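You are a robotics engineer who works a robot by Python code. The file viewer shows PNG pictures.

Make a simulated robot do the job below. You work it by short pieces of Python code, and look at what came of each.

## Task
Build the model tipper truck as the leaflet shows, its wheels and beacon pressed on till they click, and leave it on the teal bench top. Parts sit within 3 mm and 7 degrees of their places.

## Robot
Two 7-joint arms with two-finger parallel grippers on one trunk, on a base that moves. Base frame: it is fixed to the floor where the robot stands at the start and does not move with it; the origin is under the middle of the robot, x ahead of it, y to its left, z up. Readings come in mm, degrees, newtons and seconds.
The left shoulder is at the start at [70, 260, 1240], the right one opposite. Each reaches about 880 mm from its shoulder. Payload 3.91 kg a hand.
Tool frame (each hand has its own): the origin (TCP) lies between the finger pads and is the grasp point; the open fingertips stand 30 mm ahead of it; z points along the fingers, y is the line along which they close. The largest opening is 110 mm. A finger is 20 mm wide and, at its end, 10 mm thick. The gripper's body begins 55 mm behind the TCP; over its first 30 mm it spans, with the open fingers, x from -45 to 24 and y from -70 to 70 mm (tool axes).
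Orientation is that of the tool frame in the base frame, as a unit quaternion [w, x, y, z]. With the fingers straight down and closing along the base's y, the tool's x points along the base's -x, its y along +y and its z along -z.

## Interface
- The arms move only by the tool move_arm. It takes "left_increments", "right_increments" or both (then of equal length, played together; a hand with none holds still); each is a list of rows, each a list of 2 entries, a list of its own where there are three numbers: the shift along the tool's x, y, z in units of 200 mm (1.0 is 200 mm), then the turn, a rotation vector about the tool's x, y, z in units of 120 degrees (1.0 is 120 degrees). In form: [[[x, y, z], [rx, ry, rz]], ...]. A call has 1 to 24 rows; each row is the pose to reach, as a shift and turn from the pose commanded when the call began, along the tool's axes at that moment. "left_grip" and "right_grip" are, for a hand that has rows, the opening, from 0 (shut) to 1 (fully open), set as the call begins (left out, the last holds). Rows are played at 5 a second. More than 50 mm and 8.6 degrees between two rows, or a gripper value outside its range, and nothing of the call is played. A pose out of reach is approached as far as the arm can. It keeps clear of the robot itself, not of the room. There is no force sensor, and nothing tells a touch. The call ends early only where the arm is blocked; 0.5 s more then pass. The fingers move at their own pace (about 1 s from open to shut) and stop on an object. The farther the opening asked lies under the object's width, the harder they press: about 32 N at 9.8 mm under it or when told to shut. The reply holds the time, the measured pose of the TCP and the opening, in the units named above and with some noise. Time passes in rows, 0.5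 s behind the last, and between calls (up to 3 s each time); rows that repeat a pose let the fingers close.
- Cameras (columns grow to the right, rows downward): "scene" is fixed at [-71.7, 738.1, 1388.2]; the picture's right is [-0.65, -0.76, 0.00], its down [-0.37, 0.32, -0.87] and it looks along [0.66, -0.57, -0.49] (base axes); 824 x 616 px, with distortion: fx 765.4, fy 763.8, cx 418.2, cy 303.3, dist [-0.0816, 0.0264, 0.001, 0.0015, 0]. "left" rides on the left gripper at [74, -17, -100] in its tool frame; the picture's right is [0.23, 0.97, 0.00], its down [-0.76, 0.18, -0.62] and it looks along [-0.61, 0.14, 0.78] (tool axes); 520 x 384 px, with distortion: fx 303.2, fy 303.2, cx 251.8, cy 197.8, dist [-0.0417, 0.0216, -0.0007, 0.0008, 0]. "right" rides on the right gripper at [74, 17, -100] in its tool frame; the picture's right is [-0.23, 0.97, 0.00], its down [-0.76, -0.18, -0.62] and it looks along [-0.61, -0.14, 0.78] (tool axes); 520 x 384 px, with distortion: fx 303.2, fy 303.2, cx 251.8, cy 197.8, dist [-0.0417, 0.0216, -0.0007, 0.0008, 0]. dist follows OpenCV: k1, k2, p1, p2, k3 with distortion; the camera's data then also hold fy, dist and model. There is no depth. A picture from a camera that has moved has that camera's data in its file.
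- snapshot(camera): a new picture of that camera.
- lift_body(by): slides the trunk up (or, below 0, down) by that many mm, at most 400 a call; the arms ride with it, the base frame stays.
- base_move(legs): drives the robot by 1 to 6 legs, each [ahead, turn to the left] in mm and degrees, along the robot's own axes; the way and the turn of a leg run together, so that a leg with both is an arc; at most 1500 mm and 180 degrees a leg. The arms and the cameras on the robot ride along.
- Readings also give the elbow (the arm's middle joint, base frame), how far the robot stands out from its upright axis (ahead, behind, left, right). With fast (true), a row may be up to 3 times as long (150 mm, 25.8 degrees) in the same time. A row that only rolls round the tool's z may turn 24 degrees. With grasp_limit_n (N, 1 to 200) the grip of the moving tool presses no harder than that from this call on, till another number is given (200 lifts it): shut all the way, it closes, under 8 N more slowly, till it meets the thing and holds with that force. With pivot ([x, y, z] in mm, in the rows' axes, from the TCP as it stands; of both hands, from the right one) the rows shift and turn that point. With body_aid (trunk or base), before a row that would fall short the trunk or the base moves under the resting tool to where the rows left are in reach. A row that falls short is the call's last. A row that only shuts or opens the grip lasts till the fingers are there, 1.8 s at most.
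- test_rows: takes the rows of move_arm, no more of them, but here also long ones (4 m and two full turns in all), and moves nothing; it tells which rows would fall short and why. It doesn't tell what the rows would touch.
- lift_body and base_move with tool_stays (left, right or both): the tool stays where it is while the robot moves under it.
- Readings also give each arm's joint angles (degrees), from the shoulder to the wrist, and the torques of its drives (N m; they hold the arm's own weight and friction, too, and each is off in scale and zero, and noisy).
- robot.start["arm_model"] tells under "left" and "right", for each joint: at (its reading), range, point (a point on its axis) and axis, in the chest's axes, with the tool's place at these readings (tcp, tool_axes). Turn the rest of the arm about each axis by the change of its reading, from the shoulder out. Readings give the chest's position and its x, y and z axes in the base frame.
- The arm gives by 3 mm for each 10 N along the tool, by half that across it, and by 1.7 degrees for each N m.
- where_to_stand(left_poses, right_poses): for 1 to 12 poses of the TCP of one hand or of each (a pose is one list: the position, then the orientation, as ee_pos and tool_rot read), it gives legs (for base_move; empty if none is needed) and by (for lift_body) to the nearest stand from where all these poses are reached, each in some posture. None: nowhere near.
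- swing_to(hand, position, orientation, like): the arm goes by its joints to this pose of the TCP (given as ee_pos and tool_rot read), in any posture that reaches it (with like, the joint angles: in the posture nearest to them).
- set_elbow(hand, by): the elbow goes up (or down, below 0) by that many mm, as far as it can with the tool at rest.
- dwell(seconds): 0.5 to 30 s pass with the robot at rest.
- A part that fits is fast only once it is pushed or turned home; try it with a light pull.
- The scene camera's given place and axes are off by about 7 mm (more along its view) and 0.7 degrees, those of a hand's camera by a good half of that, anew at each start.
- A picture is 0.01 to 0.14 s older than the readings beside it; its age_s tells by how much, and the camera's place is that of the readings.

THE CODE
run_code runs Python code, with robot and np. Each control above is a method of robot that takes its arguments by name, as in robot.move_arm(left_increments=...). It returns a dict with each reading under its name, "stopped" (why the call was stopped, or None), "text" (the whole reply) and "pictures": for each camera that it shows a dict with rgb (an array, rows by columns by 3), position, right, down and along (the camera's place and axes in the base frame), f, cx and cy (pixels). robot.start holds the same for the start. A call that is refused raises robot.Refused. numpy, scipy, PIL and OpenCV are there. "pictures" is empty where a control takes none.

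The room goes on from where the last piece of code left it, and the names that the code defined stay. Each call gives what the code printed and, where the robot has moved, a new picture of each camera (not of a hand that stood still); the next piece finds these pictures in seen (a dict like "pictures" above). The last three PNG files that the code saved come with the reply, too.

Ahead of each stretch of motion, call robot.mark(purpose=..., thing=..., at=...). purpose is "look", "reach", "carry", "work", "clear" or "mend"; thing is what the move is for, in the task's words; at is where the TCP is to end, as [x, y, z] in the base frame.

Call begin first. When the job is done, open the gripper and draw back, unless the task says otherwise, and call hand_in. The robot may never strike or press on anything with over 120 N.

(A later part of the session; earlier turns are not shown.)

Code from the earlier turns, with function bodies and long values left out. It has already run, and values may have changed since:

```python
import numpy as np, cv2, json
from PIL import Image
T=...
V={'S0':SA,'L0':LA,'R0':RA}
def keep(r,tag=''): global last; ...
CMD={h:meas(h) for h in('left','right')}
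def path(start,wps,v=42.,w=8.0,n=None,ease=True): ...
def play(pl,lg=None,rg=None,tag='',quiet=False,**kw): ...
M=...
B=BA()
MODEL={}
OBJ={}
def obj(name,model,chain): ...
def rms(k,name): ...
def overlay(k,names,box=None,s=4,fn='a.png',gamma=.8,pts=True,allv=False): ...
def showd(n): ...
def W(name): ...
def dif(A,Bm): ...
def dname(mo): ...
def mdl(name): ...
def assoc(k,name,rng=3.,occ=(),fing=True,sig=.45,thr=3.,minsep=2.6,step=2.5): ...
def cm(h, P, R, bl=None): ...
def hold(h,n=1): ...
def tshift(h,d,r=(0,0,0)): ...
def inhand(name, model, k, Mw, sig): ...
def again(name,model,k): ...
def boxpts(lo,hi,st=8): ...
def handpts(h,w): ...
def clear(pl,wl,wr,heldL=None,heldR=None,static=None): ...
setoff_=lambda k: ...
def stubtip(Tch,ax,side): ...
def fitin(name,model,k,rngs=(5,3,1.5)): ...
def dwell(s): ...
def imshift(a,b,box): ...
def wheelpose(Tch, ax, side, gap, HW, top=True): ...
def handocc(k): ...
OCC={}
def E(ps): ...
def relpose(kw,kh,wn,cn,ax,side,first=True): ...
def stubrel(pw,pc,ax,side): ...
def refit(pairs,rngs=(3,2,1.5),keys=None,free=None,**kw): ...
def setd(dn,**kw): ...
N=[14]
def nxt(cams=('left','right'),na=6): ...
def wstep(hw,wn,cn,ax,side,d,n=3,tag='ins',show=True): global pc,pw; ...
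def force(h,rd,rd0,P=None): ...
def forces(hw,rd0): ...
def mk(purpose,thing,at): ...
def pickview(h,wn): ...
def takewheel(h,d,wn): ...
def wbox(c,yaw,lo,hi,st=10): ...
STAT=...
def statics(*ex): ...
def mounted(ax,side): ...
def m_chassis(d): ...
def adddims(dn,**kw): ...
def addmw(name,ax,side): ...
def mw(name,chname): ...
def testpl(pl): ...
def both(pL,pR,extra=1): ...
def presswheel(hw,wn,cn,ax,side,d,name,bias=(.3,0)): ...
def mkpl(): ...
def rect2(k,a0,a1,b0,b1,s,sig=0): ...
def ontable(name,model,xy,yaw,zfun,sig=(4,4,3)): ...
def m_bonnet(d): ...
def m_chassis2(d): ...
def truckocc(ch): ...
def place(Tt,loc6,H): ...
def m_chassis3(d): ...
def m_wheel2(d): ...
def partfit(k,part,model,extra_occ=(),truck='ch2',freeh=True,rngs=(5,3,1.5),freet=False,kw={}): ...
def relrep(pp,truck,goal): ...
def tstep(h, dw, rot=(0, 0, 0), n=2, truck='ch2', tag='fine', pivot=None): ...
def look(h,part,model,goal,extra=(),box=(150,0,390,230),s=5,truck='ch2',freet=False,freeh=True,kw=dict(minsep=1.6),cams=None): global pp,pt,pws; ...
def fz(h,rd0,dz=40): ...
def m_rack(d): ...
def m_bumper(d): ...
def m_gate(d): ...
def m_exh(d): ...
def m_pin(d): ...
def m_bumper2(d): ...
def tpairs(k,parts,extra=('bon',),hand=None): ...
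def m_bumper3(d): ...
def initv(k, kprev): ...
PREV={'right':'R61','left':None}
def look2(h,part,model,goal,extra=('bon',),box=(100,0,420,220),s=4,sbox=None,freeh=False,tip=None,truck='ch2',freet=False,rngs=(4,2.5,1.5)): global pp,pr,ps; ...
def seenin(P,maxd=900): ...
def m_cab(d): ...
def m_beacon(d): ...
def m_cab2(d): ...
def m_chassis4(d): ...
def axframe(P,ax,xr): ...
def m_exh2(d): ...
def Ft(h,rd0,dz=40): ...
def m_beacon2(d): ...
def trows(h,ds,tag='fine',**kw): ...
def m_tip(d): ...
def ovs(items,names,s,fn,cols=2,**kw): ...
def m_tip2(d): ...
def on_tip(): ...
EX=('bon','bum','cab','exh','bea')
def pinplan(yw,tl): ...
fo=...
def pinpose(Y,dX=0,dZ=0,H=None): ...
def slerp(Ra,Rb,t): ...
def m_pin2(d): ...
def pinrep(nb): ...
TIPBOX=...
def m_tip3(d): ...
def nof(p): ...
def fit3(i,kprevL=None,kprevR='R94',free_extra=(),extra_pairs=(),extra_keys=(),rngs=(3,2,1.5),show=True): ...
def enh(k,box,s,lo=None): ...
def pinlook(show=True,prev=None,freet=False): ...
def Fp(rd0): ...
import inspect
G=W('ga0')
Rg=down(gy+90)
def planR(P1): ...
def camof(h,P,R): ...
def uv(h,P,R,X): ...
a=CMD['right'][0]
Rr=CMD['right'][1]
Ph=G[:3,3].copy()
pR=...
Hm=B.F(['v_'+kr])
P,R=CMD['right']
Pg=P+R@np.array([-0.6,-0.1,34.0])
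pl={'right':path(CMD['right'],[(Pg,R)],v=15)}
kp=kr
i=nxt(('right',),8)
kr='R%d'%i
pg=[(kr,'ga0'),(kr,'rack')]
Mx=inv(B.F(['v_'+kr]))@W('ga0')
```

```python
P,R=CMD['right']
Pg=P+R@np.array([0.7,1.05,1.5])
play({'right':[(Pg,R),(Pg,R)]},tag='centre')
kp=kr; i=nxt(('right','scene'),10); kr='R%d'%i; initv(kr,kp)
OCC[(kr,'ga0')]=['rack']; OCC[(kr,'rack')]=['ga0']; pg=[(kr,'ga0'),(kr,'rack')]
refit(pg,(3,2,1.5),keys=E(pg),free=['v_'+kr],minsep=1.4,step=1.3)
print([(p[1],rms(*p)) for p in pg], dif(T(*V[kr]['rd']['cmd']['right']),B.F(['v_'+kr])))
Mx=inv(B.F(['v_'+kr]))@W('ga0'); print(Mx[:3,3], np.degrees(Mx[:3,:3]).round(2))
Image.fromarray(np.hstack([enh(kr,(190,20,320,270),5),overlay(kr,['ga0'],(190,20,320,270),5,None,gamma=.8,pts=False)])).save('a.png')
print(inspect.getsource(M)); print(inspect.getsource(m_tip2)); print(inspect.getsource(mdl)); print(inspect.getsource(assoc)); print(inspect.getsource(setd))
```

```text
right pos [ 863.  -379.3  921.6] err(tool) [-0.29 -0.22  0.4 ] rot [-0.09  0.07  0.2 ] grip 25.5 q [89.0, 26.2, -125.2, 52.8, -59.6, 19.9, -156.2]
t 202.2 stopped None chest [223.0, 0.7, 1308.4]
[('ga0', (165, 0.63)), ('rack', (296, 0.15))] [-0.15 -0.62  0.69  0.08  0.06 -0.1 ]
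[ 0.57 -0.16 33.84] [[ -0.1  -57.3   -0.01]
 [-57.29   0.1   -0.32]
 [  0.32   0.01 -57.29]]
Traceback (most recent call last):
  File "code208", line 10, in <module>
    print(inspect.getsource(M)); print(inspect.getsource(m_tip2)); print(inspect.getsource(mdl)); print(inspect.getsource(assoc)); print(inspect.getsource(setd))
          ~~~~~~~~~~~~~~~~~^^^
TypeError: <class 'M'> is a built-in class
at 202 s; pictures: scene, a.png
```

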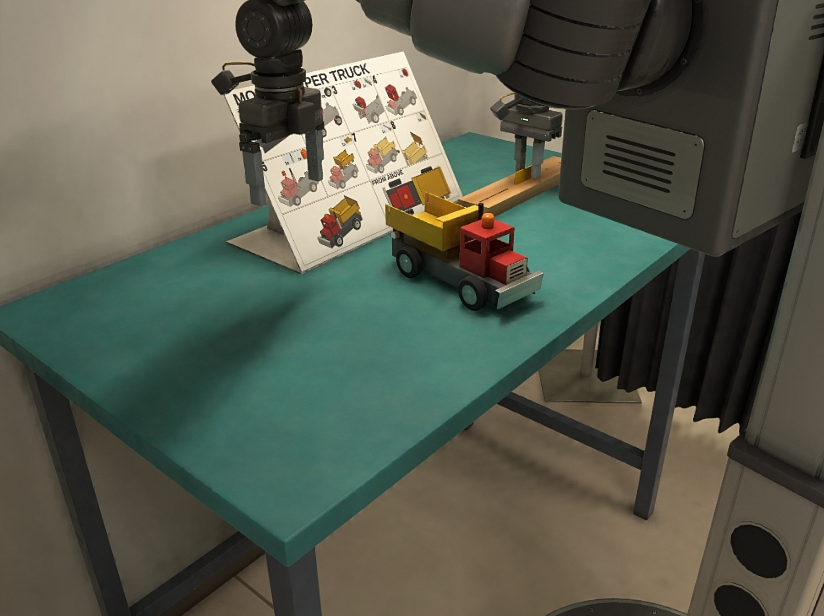

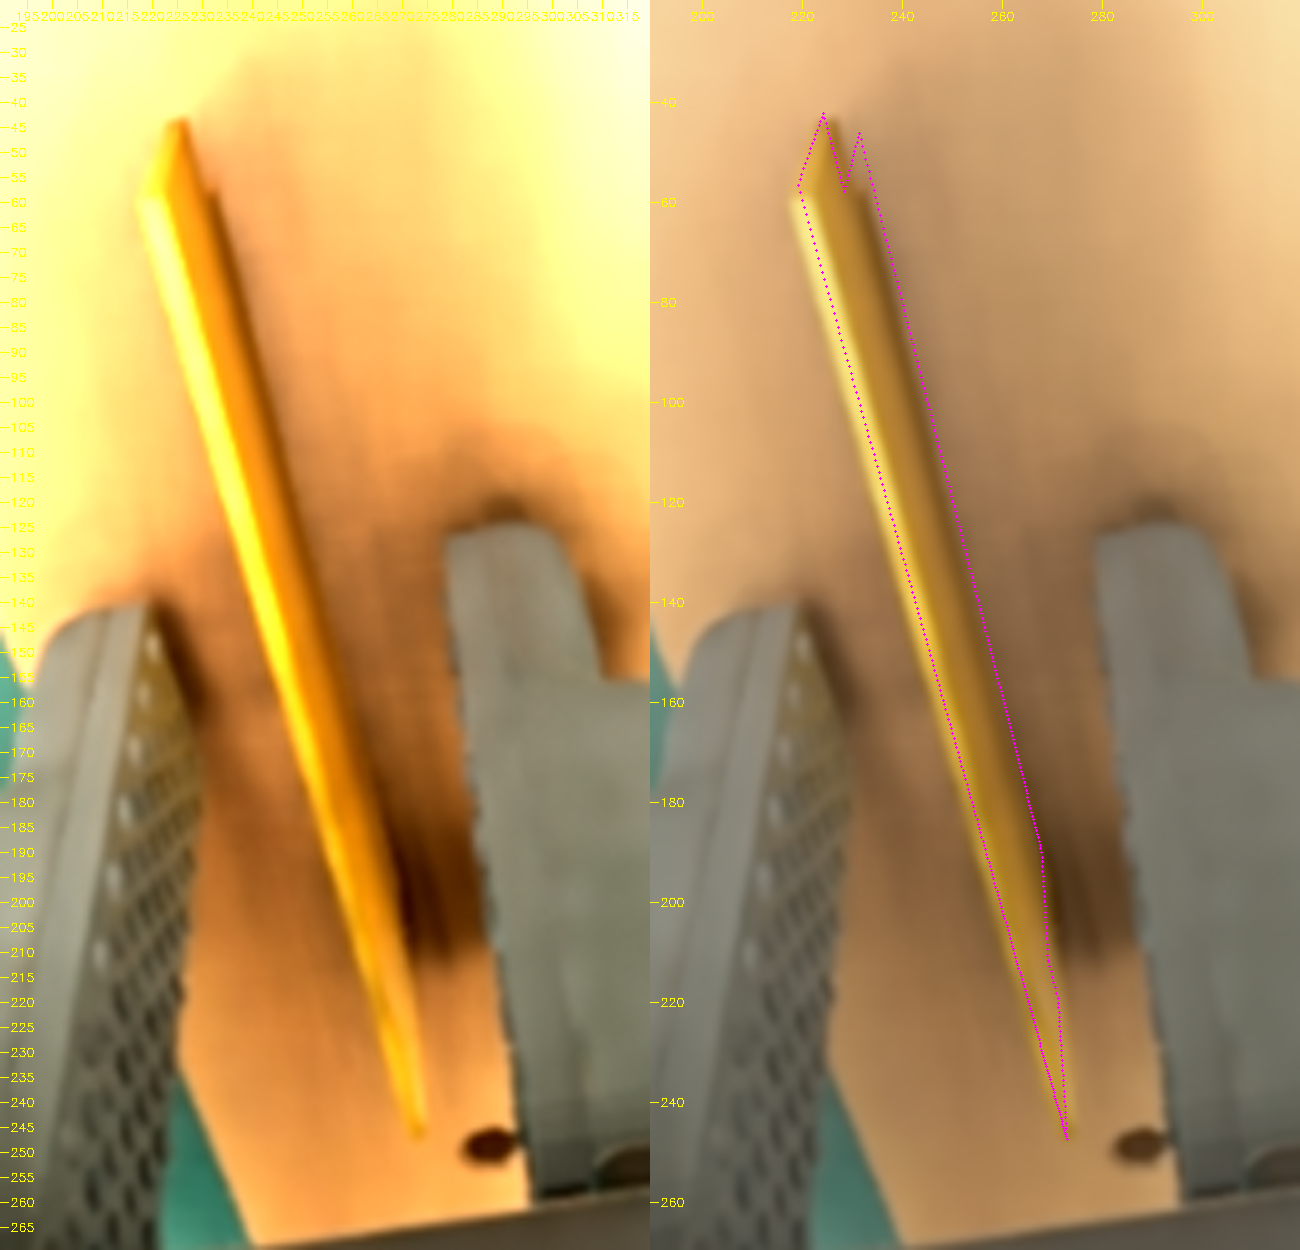

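```python
KG=kr; rd0=last
play({'right':hold('right',1)},rg=0,tag='close')
print(last['text'][-400:])
print(force('right',last,rd0).round(1))
kp=kr; i=nxt(('right','scene'),10); kr='R%d'%i; initv(kr,kp)
Image.fromarray(np.hstack([enh(KG,(190,20,320,270),5),enh(kr,(190,20,320,270),5)])).save('a.png')
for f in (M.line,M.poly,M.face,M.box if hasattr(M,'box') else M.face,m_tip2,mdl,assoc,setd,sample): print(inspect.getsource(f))
```

```text
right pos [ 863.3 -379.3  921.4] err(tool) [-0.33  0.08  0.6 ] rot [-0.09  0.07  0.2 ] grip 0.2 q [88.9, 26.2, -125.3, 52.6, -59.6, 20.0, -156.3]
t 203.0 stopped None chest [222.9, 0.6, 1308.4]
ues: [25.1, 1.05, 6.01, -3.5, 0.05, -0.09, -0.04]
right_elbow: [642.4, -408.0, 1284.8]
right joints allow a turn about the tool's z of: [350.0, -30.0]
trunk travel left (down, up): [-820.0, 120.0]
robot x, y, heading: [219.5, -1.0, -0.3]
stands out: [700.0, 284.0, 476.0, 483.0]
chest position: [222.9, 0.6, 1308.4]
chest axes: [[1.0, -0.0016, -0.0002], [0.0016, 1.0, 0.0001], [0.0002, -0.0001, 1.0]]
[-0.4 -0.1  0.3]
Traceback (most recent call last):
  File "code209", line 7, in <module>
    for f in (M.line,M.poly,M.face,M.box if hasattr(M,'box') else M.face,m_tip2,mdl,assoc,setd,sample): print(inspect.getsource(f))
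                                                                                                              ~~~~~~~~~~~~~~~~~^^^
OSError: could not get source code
at 203 s; pictures: scene, right, a.png
```

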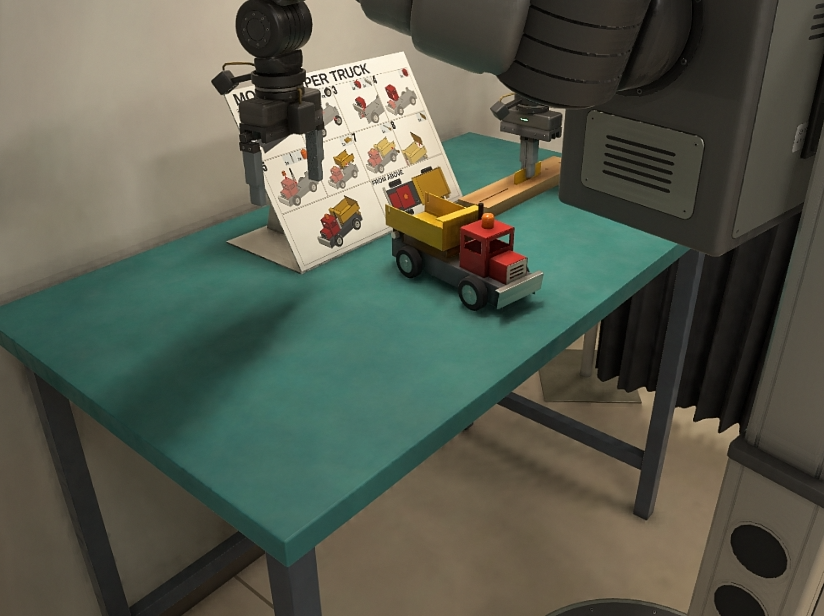

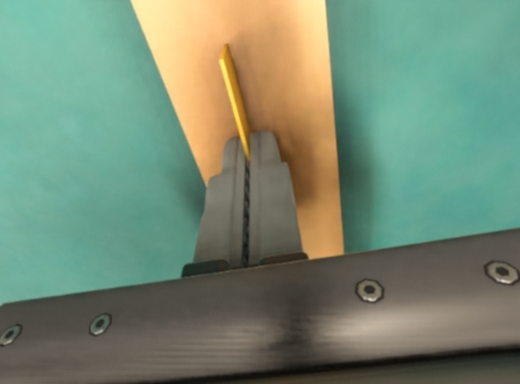

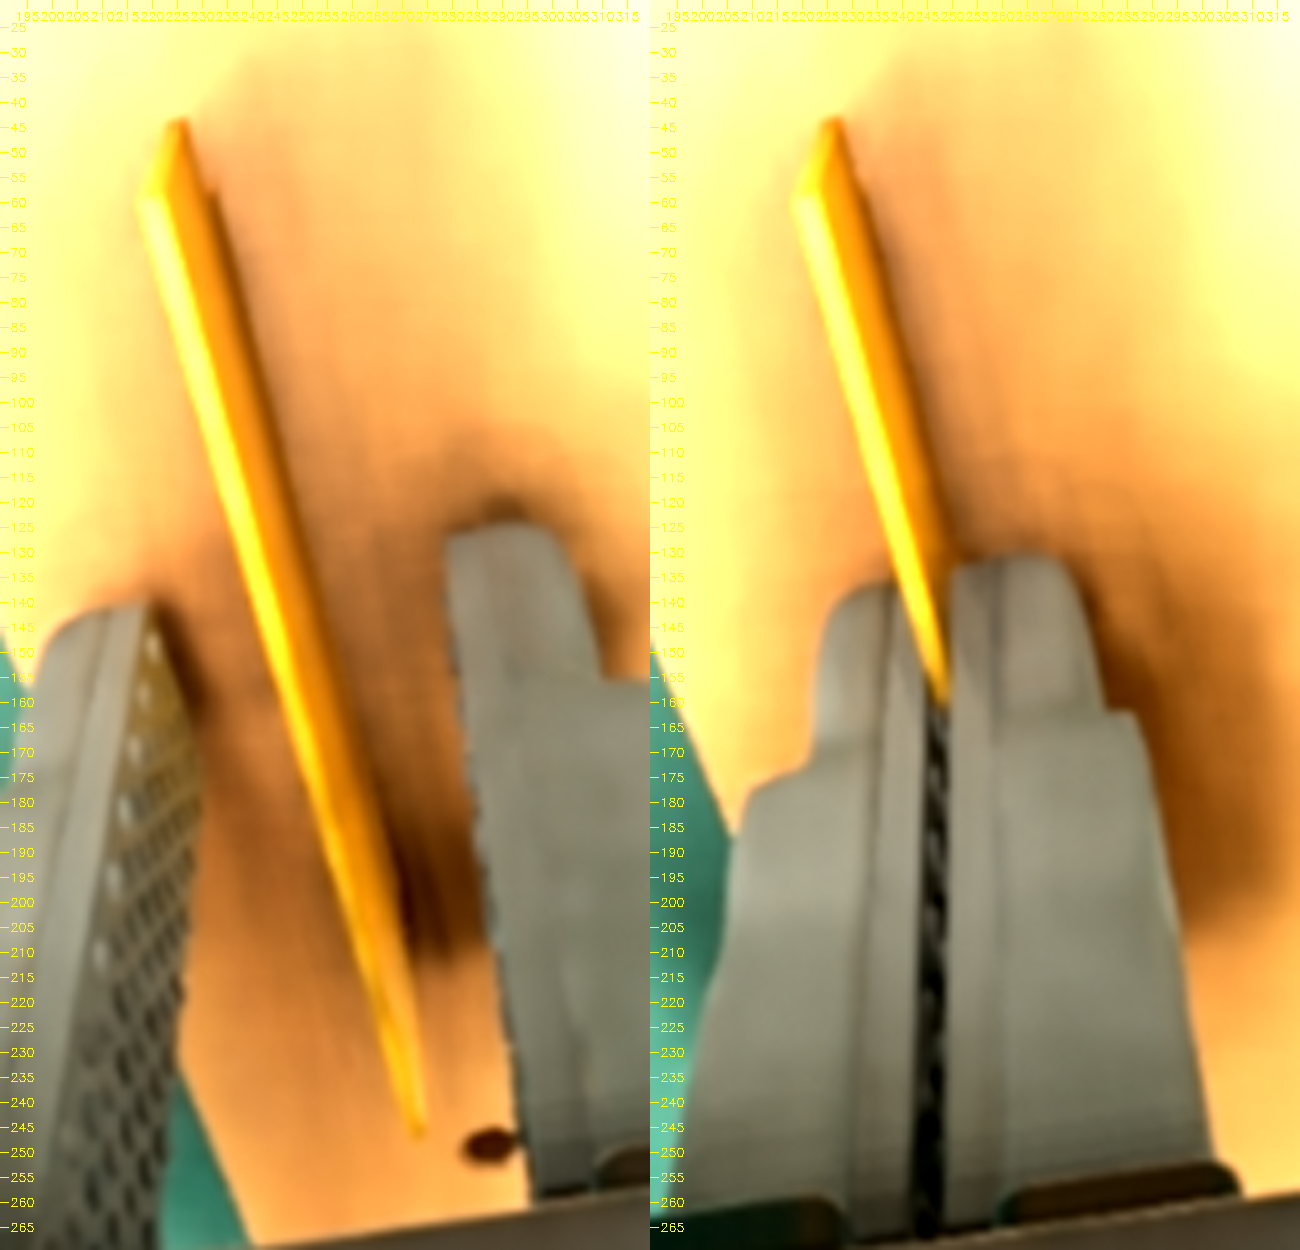

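```python
KC=kr
HG=inv(B.F(['v_'+KG]))@W('ga0')
goal=[-237.6,-0.5,39.9]
Pt,Rt_=place(W('ch2'),goal,HG); print(Pt,Rt_.round(2))
mk('carry','tailgate',Pt)
P,R=CMD['right']
play({'right':[(P+[0,0,4],R),(P+[0,0,9],R),(P+[0,0,9],R)]},tag='lift')
print(force('right',last,rd0).round(1))
kp=kr; i=nxt(('right',),8); kr='R%d'%i
Image.fromarray(np.hstack([enh(KC,(200,20,290,170),7),enh(kr,(200,20,290,170),7)])).save('a.png')
```

```text
[781.8    0.16 979.6 ] [[-0.  1. -0.]
 [ 1.  0. -0.]
 [-0. -0. -1.]]
right pos [ 862.5 -379.3  930.6] err(tool) [-0.21 -0.71  0.4 ] rot [-0.09  0.07  0.2 ] grip 0.2 q [90.0, 26.5, -125.1, 53.7, -60.3, 19.9, -156.0]
t 204.0 stopped None chest [223.0, 0.6, 1308.4]
[-0.2  0.1  0.2]
at 204 s; pictures: scene, right, a.png
```

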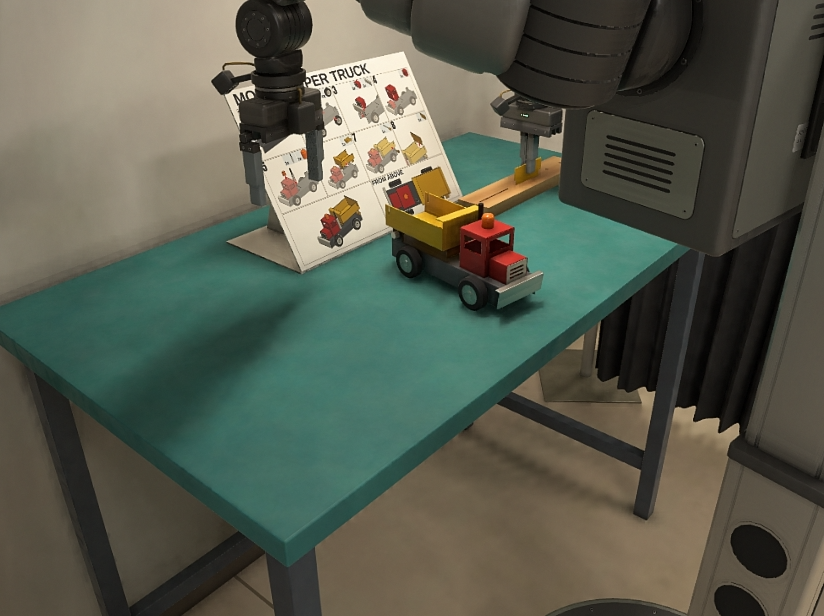

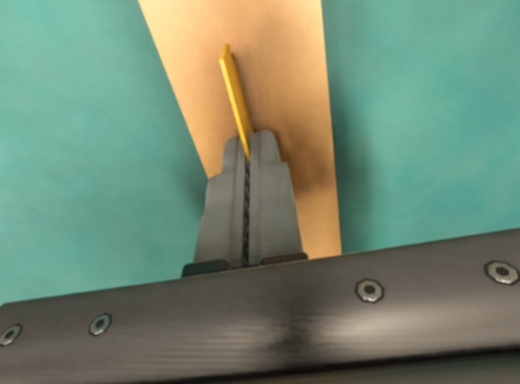

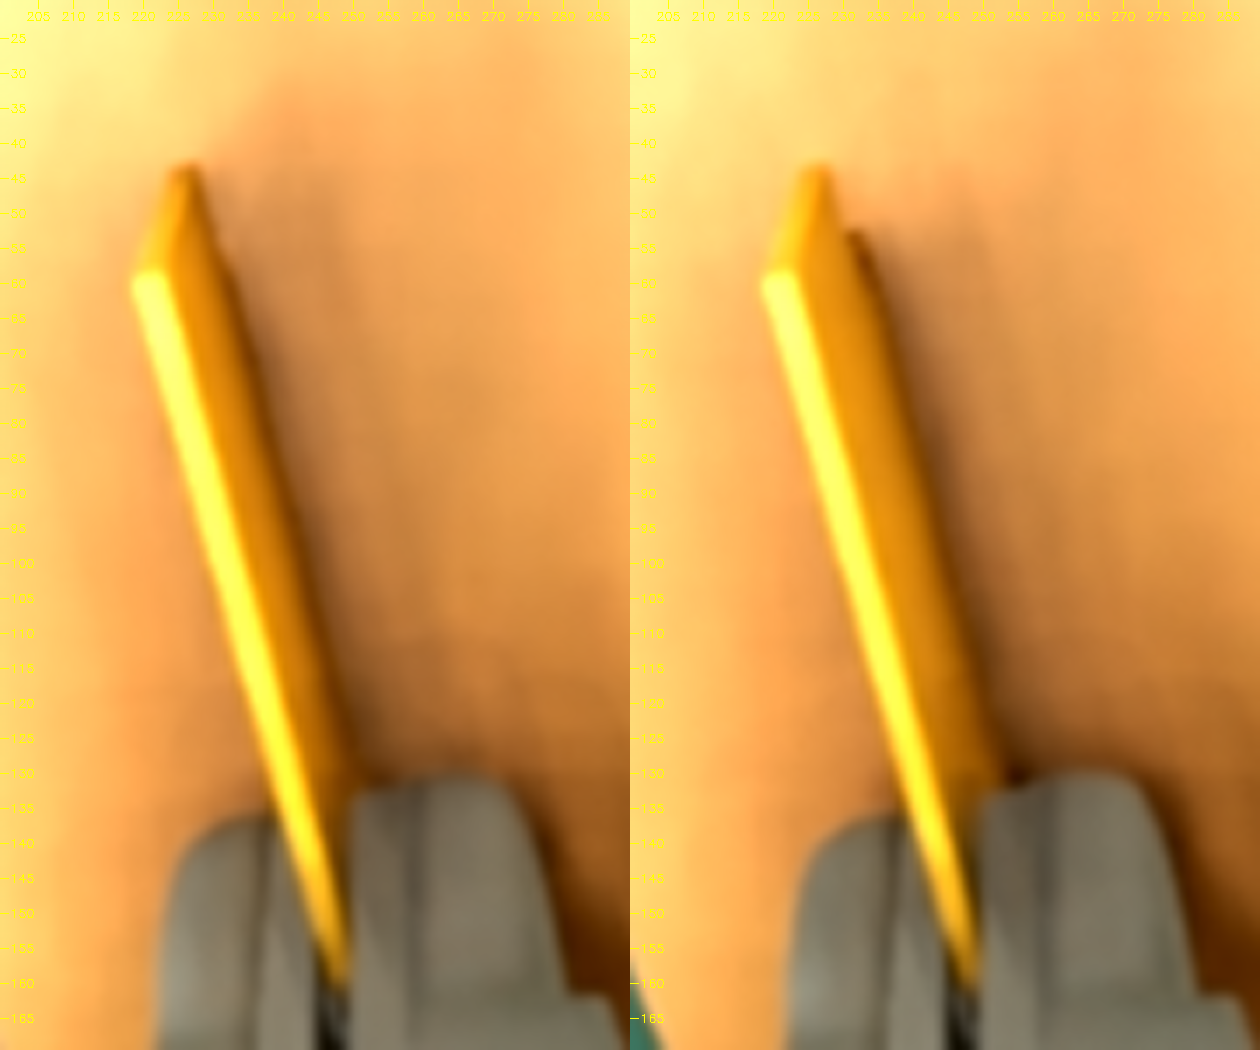

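```python
P,R=CMD['right']
Phv=Pt+[0,0,44]
HELD=ap(HG,np.vstack([boxpts([-.6,-47.3,0],[.6,47.3,22],5),boxpts([-.6,-41,-20],[.6,41,0],5)]))
p1=path((P,R),[(P+[0,0,16],R)],v=9,n=2,ease=False)
p2=path((P+[0,0,16],R),[(P+[0,0,45],R,18),(np.array([800,-150,1040.]),slerp(R,Rt_,.7),60),cm('right',Phv,Rt_)],v=32,w=4)
pl={'right':p1+p2+[p2[-1]]}
clear(pl,104,1,heldR=HELD,static=statics('gate'))
print(np.array([p[0] for p in pl['right']]).round(0).T)
if testpl(pl):
    play(pl,tag='carry')
    i=nxt(('right','left','scene'),10); kr='R%d'%i; ks_='S%d'%i; kl='L%d'%i
    overlay(kr,['tipS','ch2'],None,3,'a.png',pts=False)
```

```text
LR gap / height L / height R / static L,R
[[431 430 429 408 378 349 321 292 263 234 204 174 144 114  85  56  42  42]
 [170 170 170 170 170 170 170 170 170 170 170 170 170 170 170 170 170 170]
 [ 25  33  49  68  75  83  91  99 107 114 119 121 120 117 114 110 109 109]
 [116 116 116 116 116 116 116 116 116 116 116 116 116 116 116 116 116 116]
 [  3   7  23  41  49  57  64  72  80  88  81  53  27  15  12   9   7   7]]
[[ 863.  863.  863.  858.  850.  842.  834.  827.  819.  811.  805.  799.  794.  790.  787.  783.  781.  781.]
 [-379. -379. -379. -359. -331. -303. -275. -247. -219. -190. -162. -132. -102.  -73.  -43.  -13.   -0.   -0.]
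 [ 939.  947.  964.  982.  990.  997. 1005. 1013. 1021. 1028. 1033. 1035. 1034. 1031. 1028. 1025. 1023. 1023.]]
18 rows: every row is in reach
right pos [ 782.5    0.9 1023.8] err(tool) [ 0.93  1.2  -0.71] rot [ 0.18 -0.15 -0.04] grip 0.2 q [99.3, -5.9, -113.8, 70.8, -69.8, 17.0, -102.5]
t 207.8 stopped None chest [222.9, -0.5, 1310.5]
at 208 s; pictures: scene, right, a.png
```

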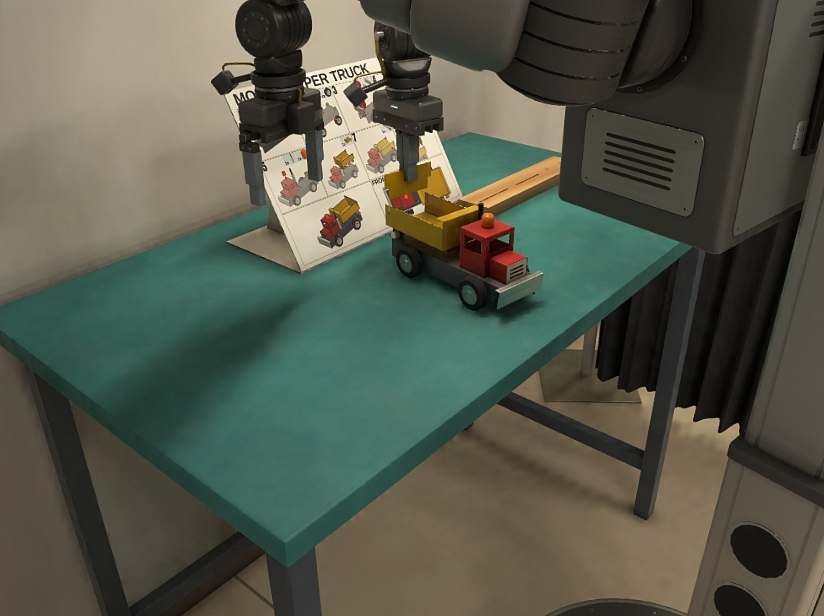

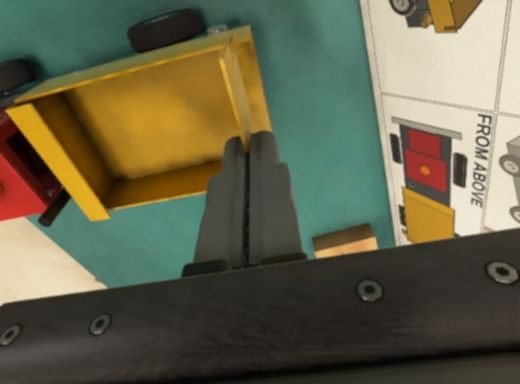

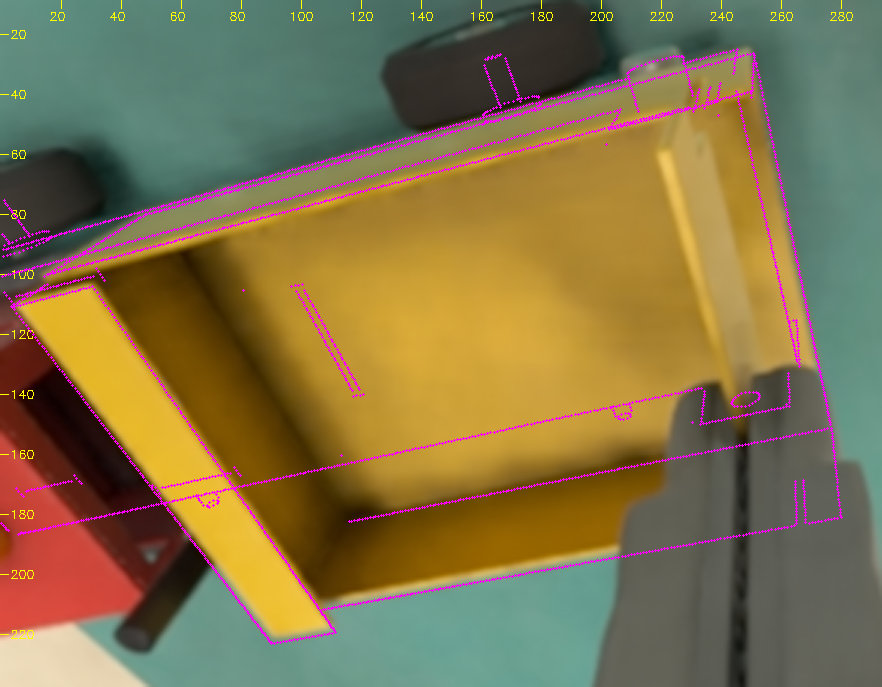

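```python
KLIFT='R%d'%(N[0]-1)
Image.fromarray(np.hstack([enh(KLIFT,(200,20,290,170),7),enh(kr,(200,20,290,170),7)])).save('a.png')
Image.fromarray(enh(ks_,(375,150,465,240),12)).save('b.png')
Image.fromarray(enh(kl,(380,120,520,300),6)).save('c.png')
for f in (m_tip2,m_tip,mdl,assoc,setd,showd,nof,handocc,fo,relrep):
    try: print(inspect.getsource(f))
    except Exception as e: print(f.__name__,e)
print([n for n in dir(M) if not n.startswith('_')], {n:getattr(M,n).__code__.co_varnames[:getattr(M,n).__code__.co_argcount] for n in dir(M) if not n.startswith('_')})
print({k:round(float(v),2) for k,v in B.d('d_tip').items()})
```

```text
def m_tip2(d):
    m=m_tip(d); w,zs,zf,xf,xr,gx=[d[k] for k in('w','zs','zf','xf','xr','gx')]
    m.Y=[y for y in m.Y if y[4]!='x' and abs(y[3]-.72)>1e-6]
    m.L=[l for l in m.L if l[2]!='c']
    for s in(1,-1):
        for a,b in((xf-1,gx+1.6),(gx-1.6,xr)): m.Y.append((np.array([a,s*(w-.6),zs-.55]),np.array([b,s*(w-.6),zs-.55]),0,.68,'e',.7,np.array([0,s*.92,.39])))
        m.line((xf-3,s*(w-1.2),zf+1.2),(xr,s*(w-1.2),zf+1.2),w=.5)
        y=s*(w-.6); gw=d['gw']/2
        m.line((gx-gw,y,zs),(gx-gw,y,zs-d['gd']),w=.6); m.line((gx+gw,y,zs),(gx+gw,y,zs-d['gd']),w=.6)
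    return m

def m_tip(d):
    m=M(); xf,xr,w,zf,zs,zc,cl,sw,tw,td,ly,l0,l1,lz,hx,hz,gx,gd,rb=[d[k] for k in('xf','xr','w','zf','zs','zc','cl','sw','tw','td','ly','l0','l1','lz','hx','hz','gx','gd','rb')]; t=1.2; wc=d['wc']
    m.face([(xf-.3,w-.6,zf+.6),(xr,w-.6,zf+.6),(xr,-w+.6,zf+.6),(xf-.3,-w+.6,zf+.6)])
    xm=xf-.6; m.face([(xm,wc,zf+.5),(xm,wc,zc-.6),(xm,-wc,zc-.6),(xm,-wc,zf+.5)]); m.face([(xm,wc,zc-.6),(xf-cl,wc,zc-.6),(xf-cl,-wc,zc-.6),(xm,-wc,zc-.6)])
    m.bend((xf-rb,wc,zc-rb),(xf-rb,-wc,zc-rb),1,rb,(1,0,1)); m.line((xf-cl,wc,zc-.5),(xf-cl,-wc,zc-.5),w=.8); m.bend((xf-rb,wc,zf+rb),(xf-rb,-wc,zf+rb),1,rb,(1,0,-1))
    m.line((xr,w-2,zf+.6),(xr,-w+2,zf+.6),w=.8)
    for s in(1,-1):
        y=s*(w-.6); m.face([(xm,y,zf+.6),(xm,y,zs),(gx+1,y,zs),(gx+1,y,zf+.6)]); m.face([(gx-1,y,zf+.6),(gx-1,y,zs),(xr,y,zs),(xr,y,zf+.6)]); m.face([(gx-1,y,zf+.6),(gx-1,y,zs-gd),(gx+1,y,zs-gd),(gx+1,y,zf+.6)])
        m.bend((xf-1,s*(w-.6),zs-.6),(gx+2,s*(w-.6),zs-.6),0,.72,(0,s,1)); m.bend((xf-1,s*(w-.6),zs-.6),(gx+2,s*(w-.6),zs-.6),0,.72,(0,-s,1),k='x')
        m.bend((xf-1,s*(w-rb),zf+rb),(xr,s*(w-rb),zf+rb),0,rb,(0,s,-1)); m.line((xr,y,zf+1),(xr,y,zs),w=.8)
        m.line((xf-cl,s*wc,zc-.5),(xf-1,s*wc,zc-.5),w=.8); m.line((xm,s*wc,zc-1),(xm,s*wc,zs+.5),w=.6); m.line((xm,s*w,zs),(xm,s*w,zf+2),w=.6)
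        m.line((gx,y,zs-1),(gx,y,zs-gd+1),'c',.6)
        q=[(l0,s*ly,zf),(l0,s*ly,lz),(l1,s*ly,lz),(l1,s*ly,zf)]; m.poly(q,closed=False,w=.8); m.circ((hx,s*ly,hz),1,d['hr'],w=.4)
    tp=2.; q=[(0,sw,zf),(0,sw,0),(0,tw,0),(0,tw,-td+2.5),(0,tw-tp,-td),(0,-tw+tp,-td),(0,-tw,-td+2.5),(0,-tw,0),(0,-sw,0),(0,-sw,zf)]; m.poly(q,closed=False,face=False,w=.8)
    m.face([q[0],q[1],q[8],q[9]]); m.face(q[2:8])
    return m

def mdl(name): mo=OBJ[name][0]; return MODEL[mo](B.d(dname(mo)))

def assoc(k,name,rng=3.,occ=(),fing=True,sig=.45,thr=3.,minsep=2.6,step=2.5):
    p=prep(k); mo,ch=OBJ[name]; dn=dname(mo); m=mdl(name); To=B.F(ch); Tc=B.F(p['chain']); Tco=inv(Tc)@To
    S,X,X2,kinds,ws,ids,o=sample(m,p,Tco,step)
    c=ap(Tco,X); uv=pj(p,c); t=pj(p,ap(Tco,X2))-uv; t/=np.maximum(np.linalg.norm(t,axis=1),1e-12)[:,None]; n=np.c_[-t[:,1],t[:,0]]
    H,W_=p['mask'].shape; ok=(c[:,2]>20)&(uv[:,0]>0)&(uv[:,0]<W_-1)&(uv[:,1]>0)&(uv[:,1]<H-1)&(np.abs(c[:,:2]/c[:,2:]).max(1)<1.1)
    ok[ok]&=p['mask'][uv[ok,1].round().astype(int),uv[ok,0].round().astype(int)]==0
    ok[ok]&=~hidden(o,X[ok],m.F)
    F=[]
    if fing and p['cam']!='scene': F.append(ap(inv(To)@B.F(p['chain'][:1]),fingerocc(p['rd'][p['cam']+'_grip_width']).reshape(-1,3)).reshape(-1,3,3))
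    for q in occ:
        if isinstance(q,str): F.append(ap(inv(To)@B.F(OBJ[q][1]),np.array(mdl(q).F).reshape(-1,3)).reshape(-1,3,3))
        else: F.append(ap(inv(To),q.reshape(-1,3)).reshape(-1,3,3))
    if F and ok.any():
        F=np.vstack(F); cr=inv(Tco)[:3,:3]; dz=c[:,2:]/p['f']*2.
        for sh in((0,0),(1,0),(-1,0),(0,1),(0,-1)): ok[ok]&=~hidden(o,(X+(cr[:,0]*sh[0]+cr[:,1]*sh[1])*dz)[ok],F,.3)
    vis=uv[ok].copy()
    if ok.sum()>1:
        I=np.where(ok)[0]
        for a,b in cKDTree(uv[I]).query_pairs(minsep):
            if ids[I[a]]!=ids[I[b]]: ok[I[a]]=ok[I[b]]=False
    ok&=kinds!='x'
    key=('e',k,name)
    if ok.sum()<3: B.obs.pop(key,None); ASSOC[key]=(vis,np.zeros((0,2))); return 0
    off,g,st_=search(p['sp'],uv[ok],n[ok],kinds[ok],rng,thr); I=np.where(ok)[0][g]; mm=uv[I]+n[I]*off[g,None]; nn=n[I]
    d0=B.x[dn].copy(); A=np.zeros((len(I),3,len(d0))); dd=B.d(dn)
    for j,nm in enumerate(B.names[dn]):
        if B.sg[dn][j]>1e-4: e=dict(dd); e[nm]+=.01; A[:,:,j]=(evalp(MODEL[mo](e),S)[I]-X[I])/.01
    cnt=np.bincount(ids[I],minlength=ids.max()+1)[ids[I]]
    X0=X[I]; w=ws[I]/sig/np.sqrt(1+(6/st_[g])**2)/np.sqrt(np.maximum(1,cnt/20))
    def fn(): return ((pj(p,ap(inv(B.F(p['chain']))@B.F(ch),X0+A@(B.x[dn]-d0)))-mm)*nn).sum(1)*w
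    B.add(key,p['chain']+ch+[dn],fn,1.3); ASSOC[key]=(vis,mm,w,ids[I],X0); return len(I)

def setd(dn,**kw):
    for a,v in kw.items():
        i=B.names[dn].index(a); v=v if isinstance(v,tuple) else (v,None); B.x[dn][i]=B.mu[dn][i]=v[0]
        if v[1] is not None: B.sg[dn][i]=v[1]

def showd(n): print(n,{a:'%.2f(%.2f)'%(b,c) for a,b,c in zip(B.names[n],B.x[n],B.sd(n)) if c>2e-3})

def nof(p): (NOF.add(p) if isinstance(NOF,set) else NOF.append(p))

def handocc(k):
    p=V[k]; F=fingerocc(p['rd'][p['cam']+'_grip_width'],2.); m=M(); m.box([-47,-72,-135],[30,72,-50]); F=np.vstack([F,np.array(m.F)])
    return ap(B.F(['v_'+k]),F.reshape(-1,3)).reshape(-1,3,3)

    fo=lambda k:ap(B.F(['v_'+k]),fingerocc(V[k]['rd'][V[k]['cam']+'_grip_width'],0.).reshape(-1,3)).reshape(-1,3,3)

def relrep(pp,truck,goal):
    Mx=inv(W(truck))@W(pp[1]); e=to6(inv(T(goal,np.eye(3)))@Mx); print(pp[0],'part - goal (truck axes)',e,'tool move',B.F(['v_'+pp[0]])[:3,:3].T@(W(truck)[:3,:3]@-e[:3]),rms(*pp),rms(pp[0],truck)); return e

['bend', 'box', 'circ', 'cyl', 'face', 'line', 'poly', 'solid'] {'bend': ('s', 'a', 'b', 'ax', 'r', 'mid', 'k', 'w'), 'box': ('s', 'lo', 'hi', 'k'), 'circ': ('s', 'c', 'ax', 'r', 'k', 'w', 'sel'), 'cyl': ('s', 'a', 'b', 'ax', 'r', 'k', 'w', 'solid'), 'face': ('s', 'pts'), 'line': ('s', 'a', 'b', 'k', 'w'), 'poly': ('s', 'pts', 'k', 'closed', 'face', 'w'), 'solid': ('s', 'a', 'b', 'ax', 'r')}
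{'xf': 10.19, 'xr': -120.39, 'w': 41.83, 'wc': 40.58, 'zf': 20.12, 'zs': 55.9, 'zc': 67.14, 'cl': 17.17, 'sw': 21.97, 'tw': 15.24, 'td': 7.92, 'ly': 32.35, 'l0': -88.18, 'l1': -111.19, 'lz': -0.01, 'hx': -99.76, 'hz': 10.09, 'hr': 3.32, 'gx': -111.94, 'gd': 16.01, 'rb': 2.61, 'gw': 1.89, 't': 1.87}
at 208 s; pictures: a.png, b.png, c.png
```

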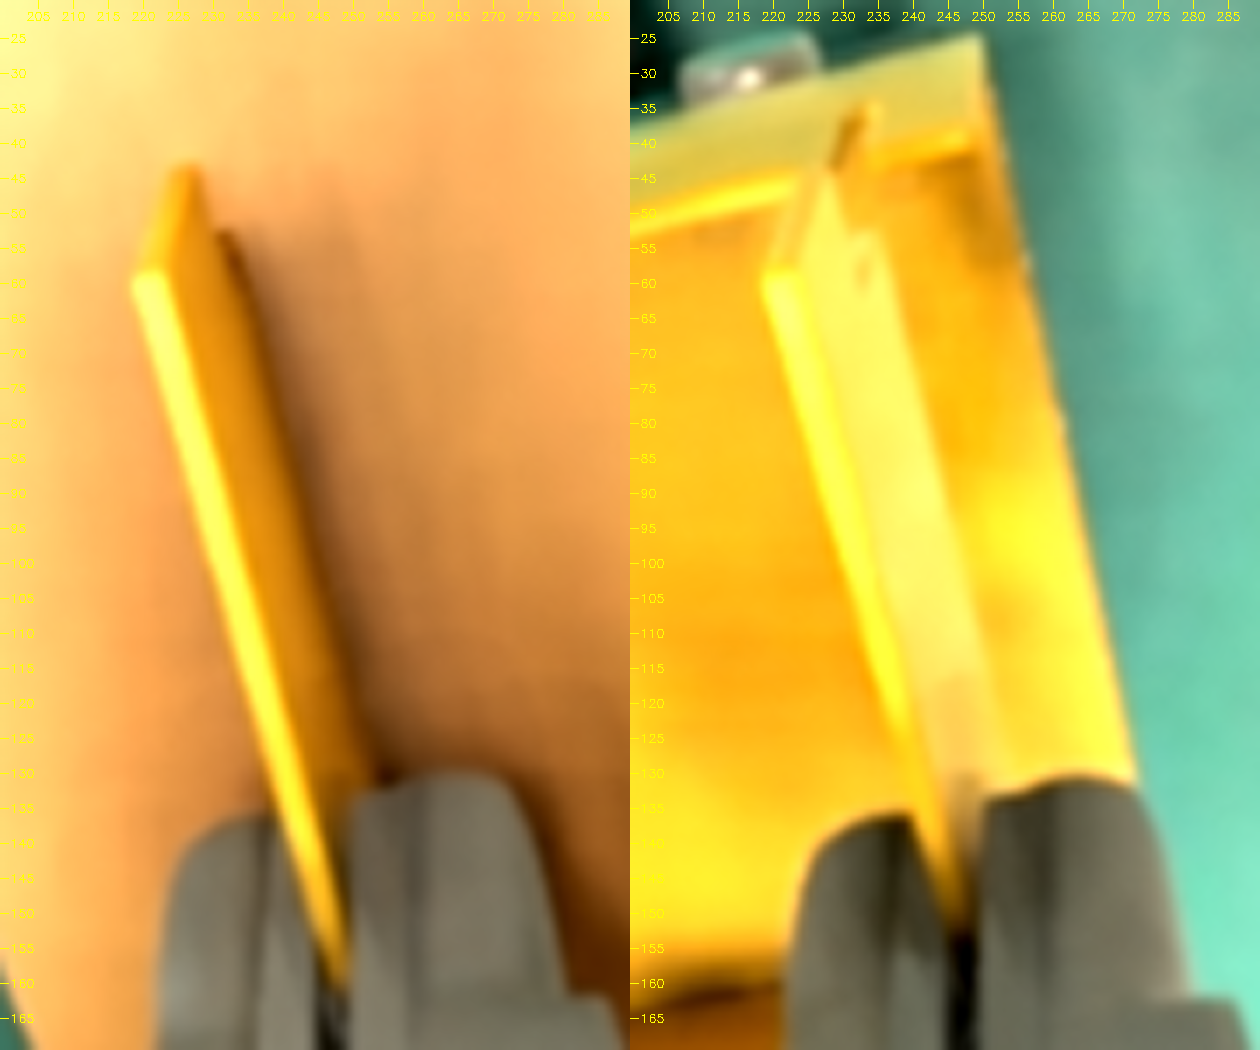

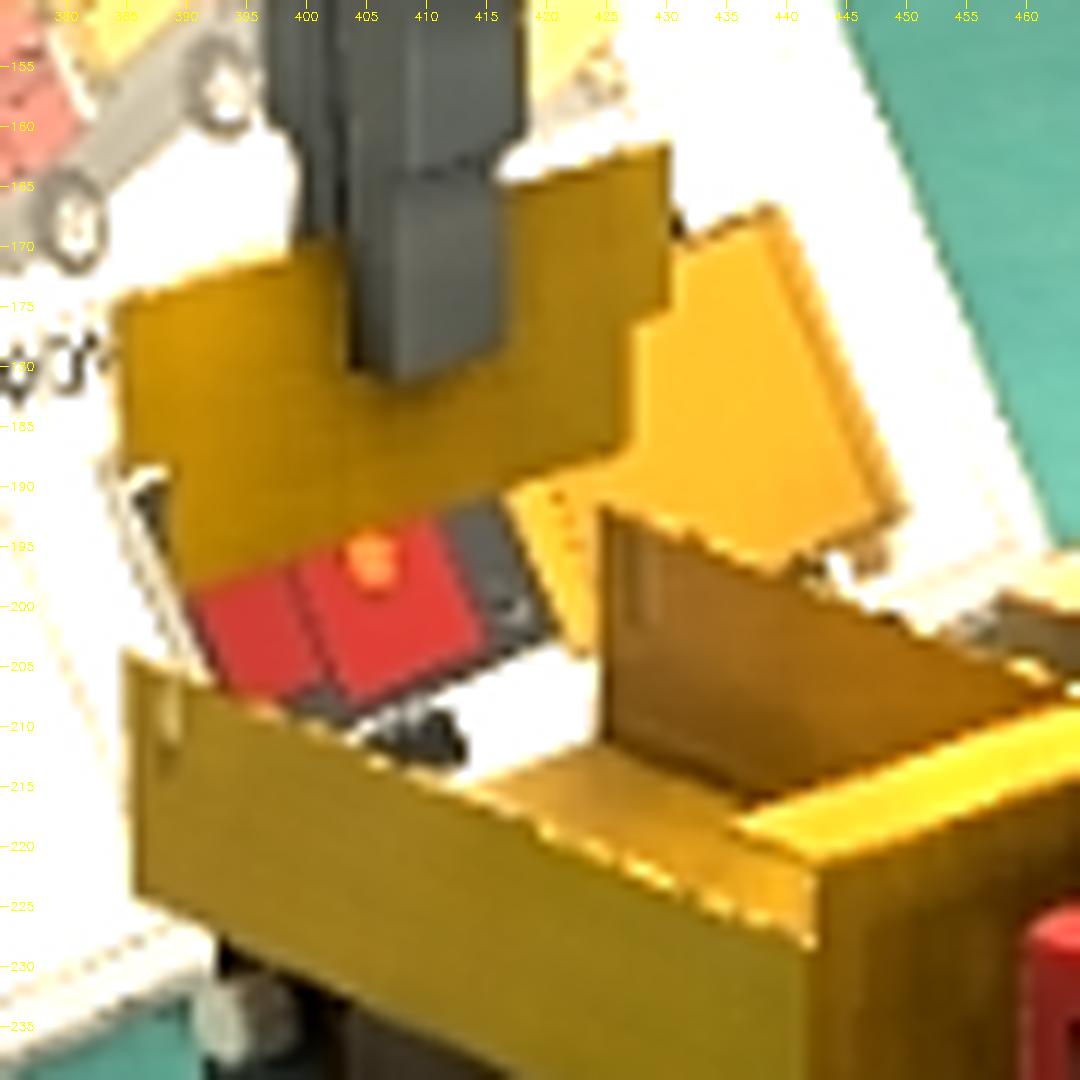

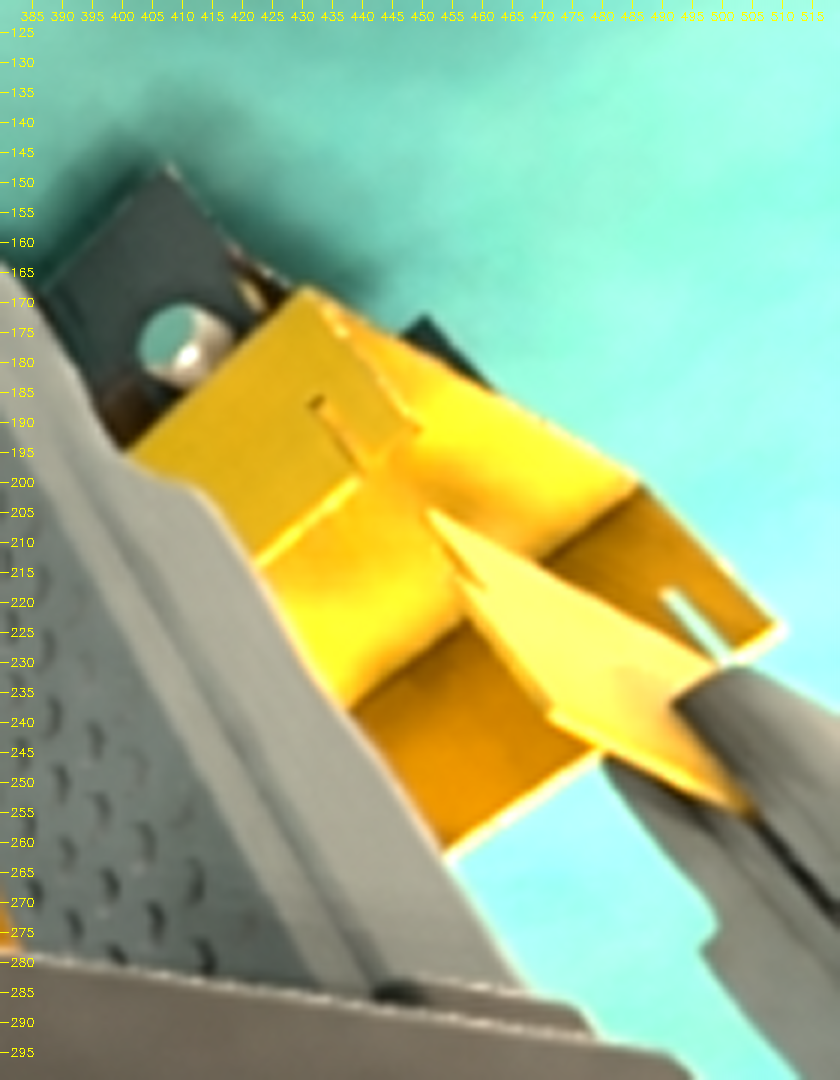

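```python
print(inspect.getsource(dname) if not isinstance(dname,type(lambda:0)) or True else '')
def m_gateT(d):
    m=M(); le,he,ll,hl,t=d['le'],d['he'],d['ll'],d['hl'],d['t']/2
    q=[(ll,-hl),(ll,0),(le,0),(le,he),(-le,he),(-le,0),(-ll,0),(-ll,-hl)]
    for s in(1,-1):
        m.poly([(s*t,y,z) for y,z in q],closed=True,face=False)
    e=.04
    for x in (t-e,-t+e):
        m.face([(x,le-e,e),(x,le-e,he-e),(x,-le+e,he-e),(x,-le+e,e)]); m.face([(x,ll-e,e),(x,ll-e,-hl+e),(x,-ll+e,-hl+e),(x,-ll+e,e)])
    m.face([(t-e,le-e,he-e),(-t+e,le-e,he-e),(-t+e,-le+e,he-e),(t-e,-le+e,he-e)])
    return m
print(dname('gate'),dname('gateT'),dname('gate_T'),dname('gate2'), list(MODEL))
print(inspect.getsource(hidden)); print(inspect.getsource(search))
print(B.sg['d_gate'],B.names['d_gate'])
```

```text
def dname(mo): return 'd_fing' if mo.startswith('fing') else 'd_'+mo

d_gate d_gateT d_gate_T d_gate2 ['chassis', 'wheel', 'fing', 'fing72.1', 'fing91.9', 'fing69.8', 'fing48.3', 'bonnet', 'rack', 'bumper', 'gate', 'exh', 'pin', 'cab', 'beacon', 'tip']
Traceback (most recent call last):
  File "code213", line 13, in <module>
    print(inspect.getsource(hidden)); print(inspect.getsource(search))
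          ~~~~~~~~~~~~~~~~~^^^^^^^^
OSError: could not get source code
at 208 s; pictures: none, as the robot has not moved
```

```python
def dname(mo): return 'd_fing' if mo.startswith('fing') else 'd_gate' if mo=='gateT' else 'd_'+mo
MODEL['gateT']=m_gateT
setd('d_gate',le=(47.0,1.),he=(22.,1.5),ll=(40.,1.5),hl=(16.,2.),t=(1.2,.15))
H0=HG.copy(); H0[:3,:3]=np.array([[0,-1,0],[-1,0,0],[0,0,-1.]]); H0[:3,3]=[0.1,0.1,33.8]
B.frame('h_gate',H0,[.5,2,2,1,.5,.5])
def gpairs(k,hand):
    # gate held by the right hand (view `hand`) as seen in view k
    nm='gate@'+hand+('s' if k[0]!='R' else ''); obj(nm,'gateT' if k[0]=='R' else 'gate',['v_'+hand,'h_gate']); return (k,nm)
g1=gpairs(KC,KC); g2=gpairs(KLIFT,KLIFT); g3=gpairs(kr,kr); gs=gpairs(ks_,kr); gl=gpairs(kl,kr)
rk=ap(W('rack'),np.array(mdl('rack').F).reshape(-1,3)).reshape(-1,3,3)
OCC[g1]=['rack',fo(KC)]; OCC[g2]=['rack',fo(KLIFT)]; OCC[g3]=[fo(kr)]; OCC[gs]=[fo(kr)]; OCC[gl]=[fo(kr)]
for g in(g1,g2,g3): nof(g)
# views from the truck
pr=tpairs(kr,['tipS'],EX); 
for p in pr: OCC[p]=OCC[p]+[g3[1]]
plf=tpairs(kl,['tipS'],EX,hand=kr)
for p in plf: OCC[p]=OCC[p]+[gl[1]]
refit(pr,(4,2.5,1.5),keys=E(pr),free=['v_'+kr],minsep=1.4,step=1.3)
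refit(plf,(5,3,1.5),keys=E(plf),free=['v_'+kl],minsep=1.4,step=1.3)
print([(p[1][:4],rms(*p)) for p in pr if rms(*p)], dif(T(*V[kr]['rd']['cmd']['right']),B.F(['v_'+kr])))
print([(p[1][:4],rms(*p)) for p in plf if rms(*p)], dif(T(*V[kl]['rd']['cmd']['left']),B.F(['v_'+kl])))
gg=[g1,g2,g3,gs,gl]
refit(gg,(2.5,1.5,1.2),keys=E(gg),free=['h_gate','d_gate'],minsep=1.3,step=1.)
print([(g,rms(*g)) for g in gg]); showd('d_gate'); print(B.F(['h_gate'])[:3,3],B.x['h_gate'])
Image.fromarray(np.hstack([overlay(KLIFT,[g2[1]],(205,25,265,115),11,None,pts=False),overlay(kr,[g3[1],'tipS'],(205,25,265,115),11,None,pts=False)])).save('a.png')
overlay(ks_,[gs[1],'tipS'],(375,150,465,240),12,'b.png',pts=False)
overlay(kl,[gl[1],'tipS'],(410,160,520,270),10,'c.png',pts=False)
```

```text
[('ch2', (81, 1.63)), ('FR/c', (40, 0.79)), ('RR/c', (112, 0.87)), ('cab', (150, 0.45)), ('exh', (67, 0.93)), ('tipS', (810, 0.37))] [ 0.96  0.81  2.9  -0.5   0.01 -0.21]
[('ch2', (117, 0.35)), ('FR/c', (64, 0.28)), ('cab', (4, 0.65)), ('tipS', (219, 0.3))] [-1.03 -0.2   0.76 -0.12  0.15 -0.16]
[(('R118', 'gate@R118'), (187, 0.16)), (('R119', 'gate@R119'), (192, 0.14)), (('R120', 'gate@R120'), (236, 0.23)), (('S120', 'gate@R120s'), (58, 0.25)), (('L120', 'gate@R120s'), (64, 0.65))]
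d_gate {'le': '47.05(0.15)', 'he': '23.65(0.44)', 'll': '40.15(0.21)', 'hl': '17.03(0.49)', 't': '1.47(0.03)'}
[-0.2   0.14 35.48] [-0.04  0.3  -1.68  0.71  0.33  0.1 ]
at 208 s; pictures: a.png, b.png, c.png
```

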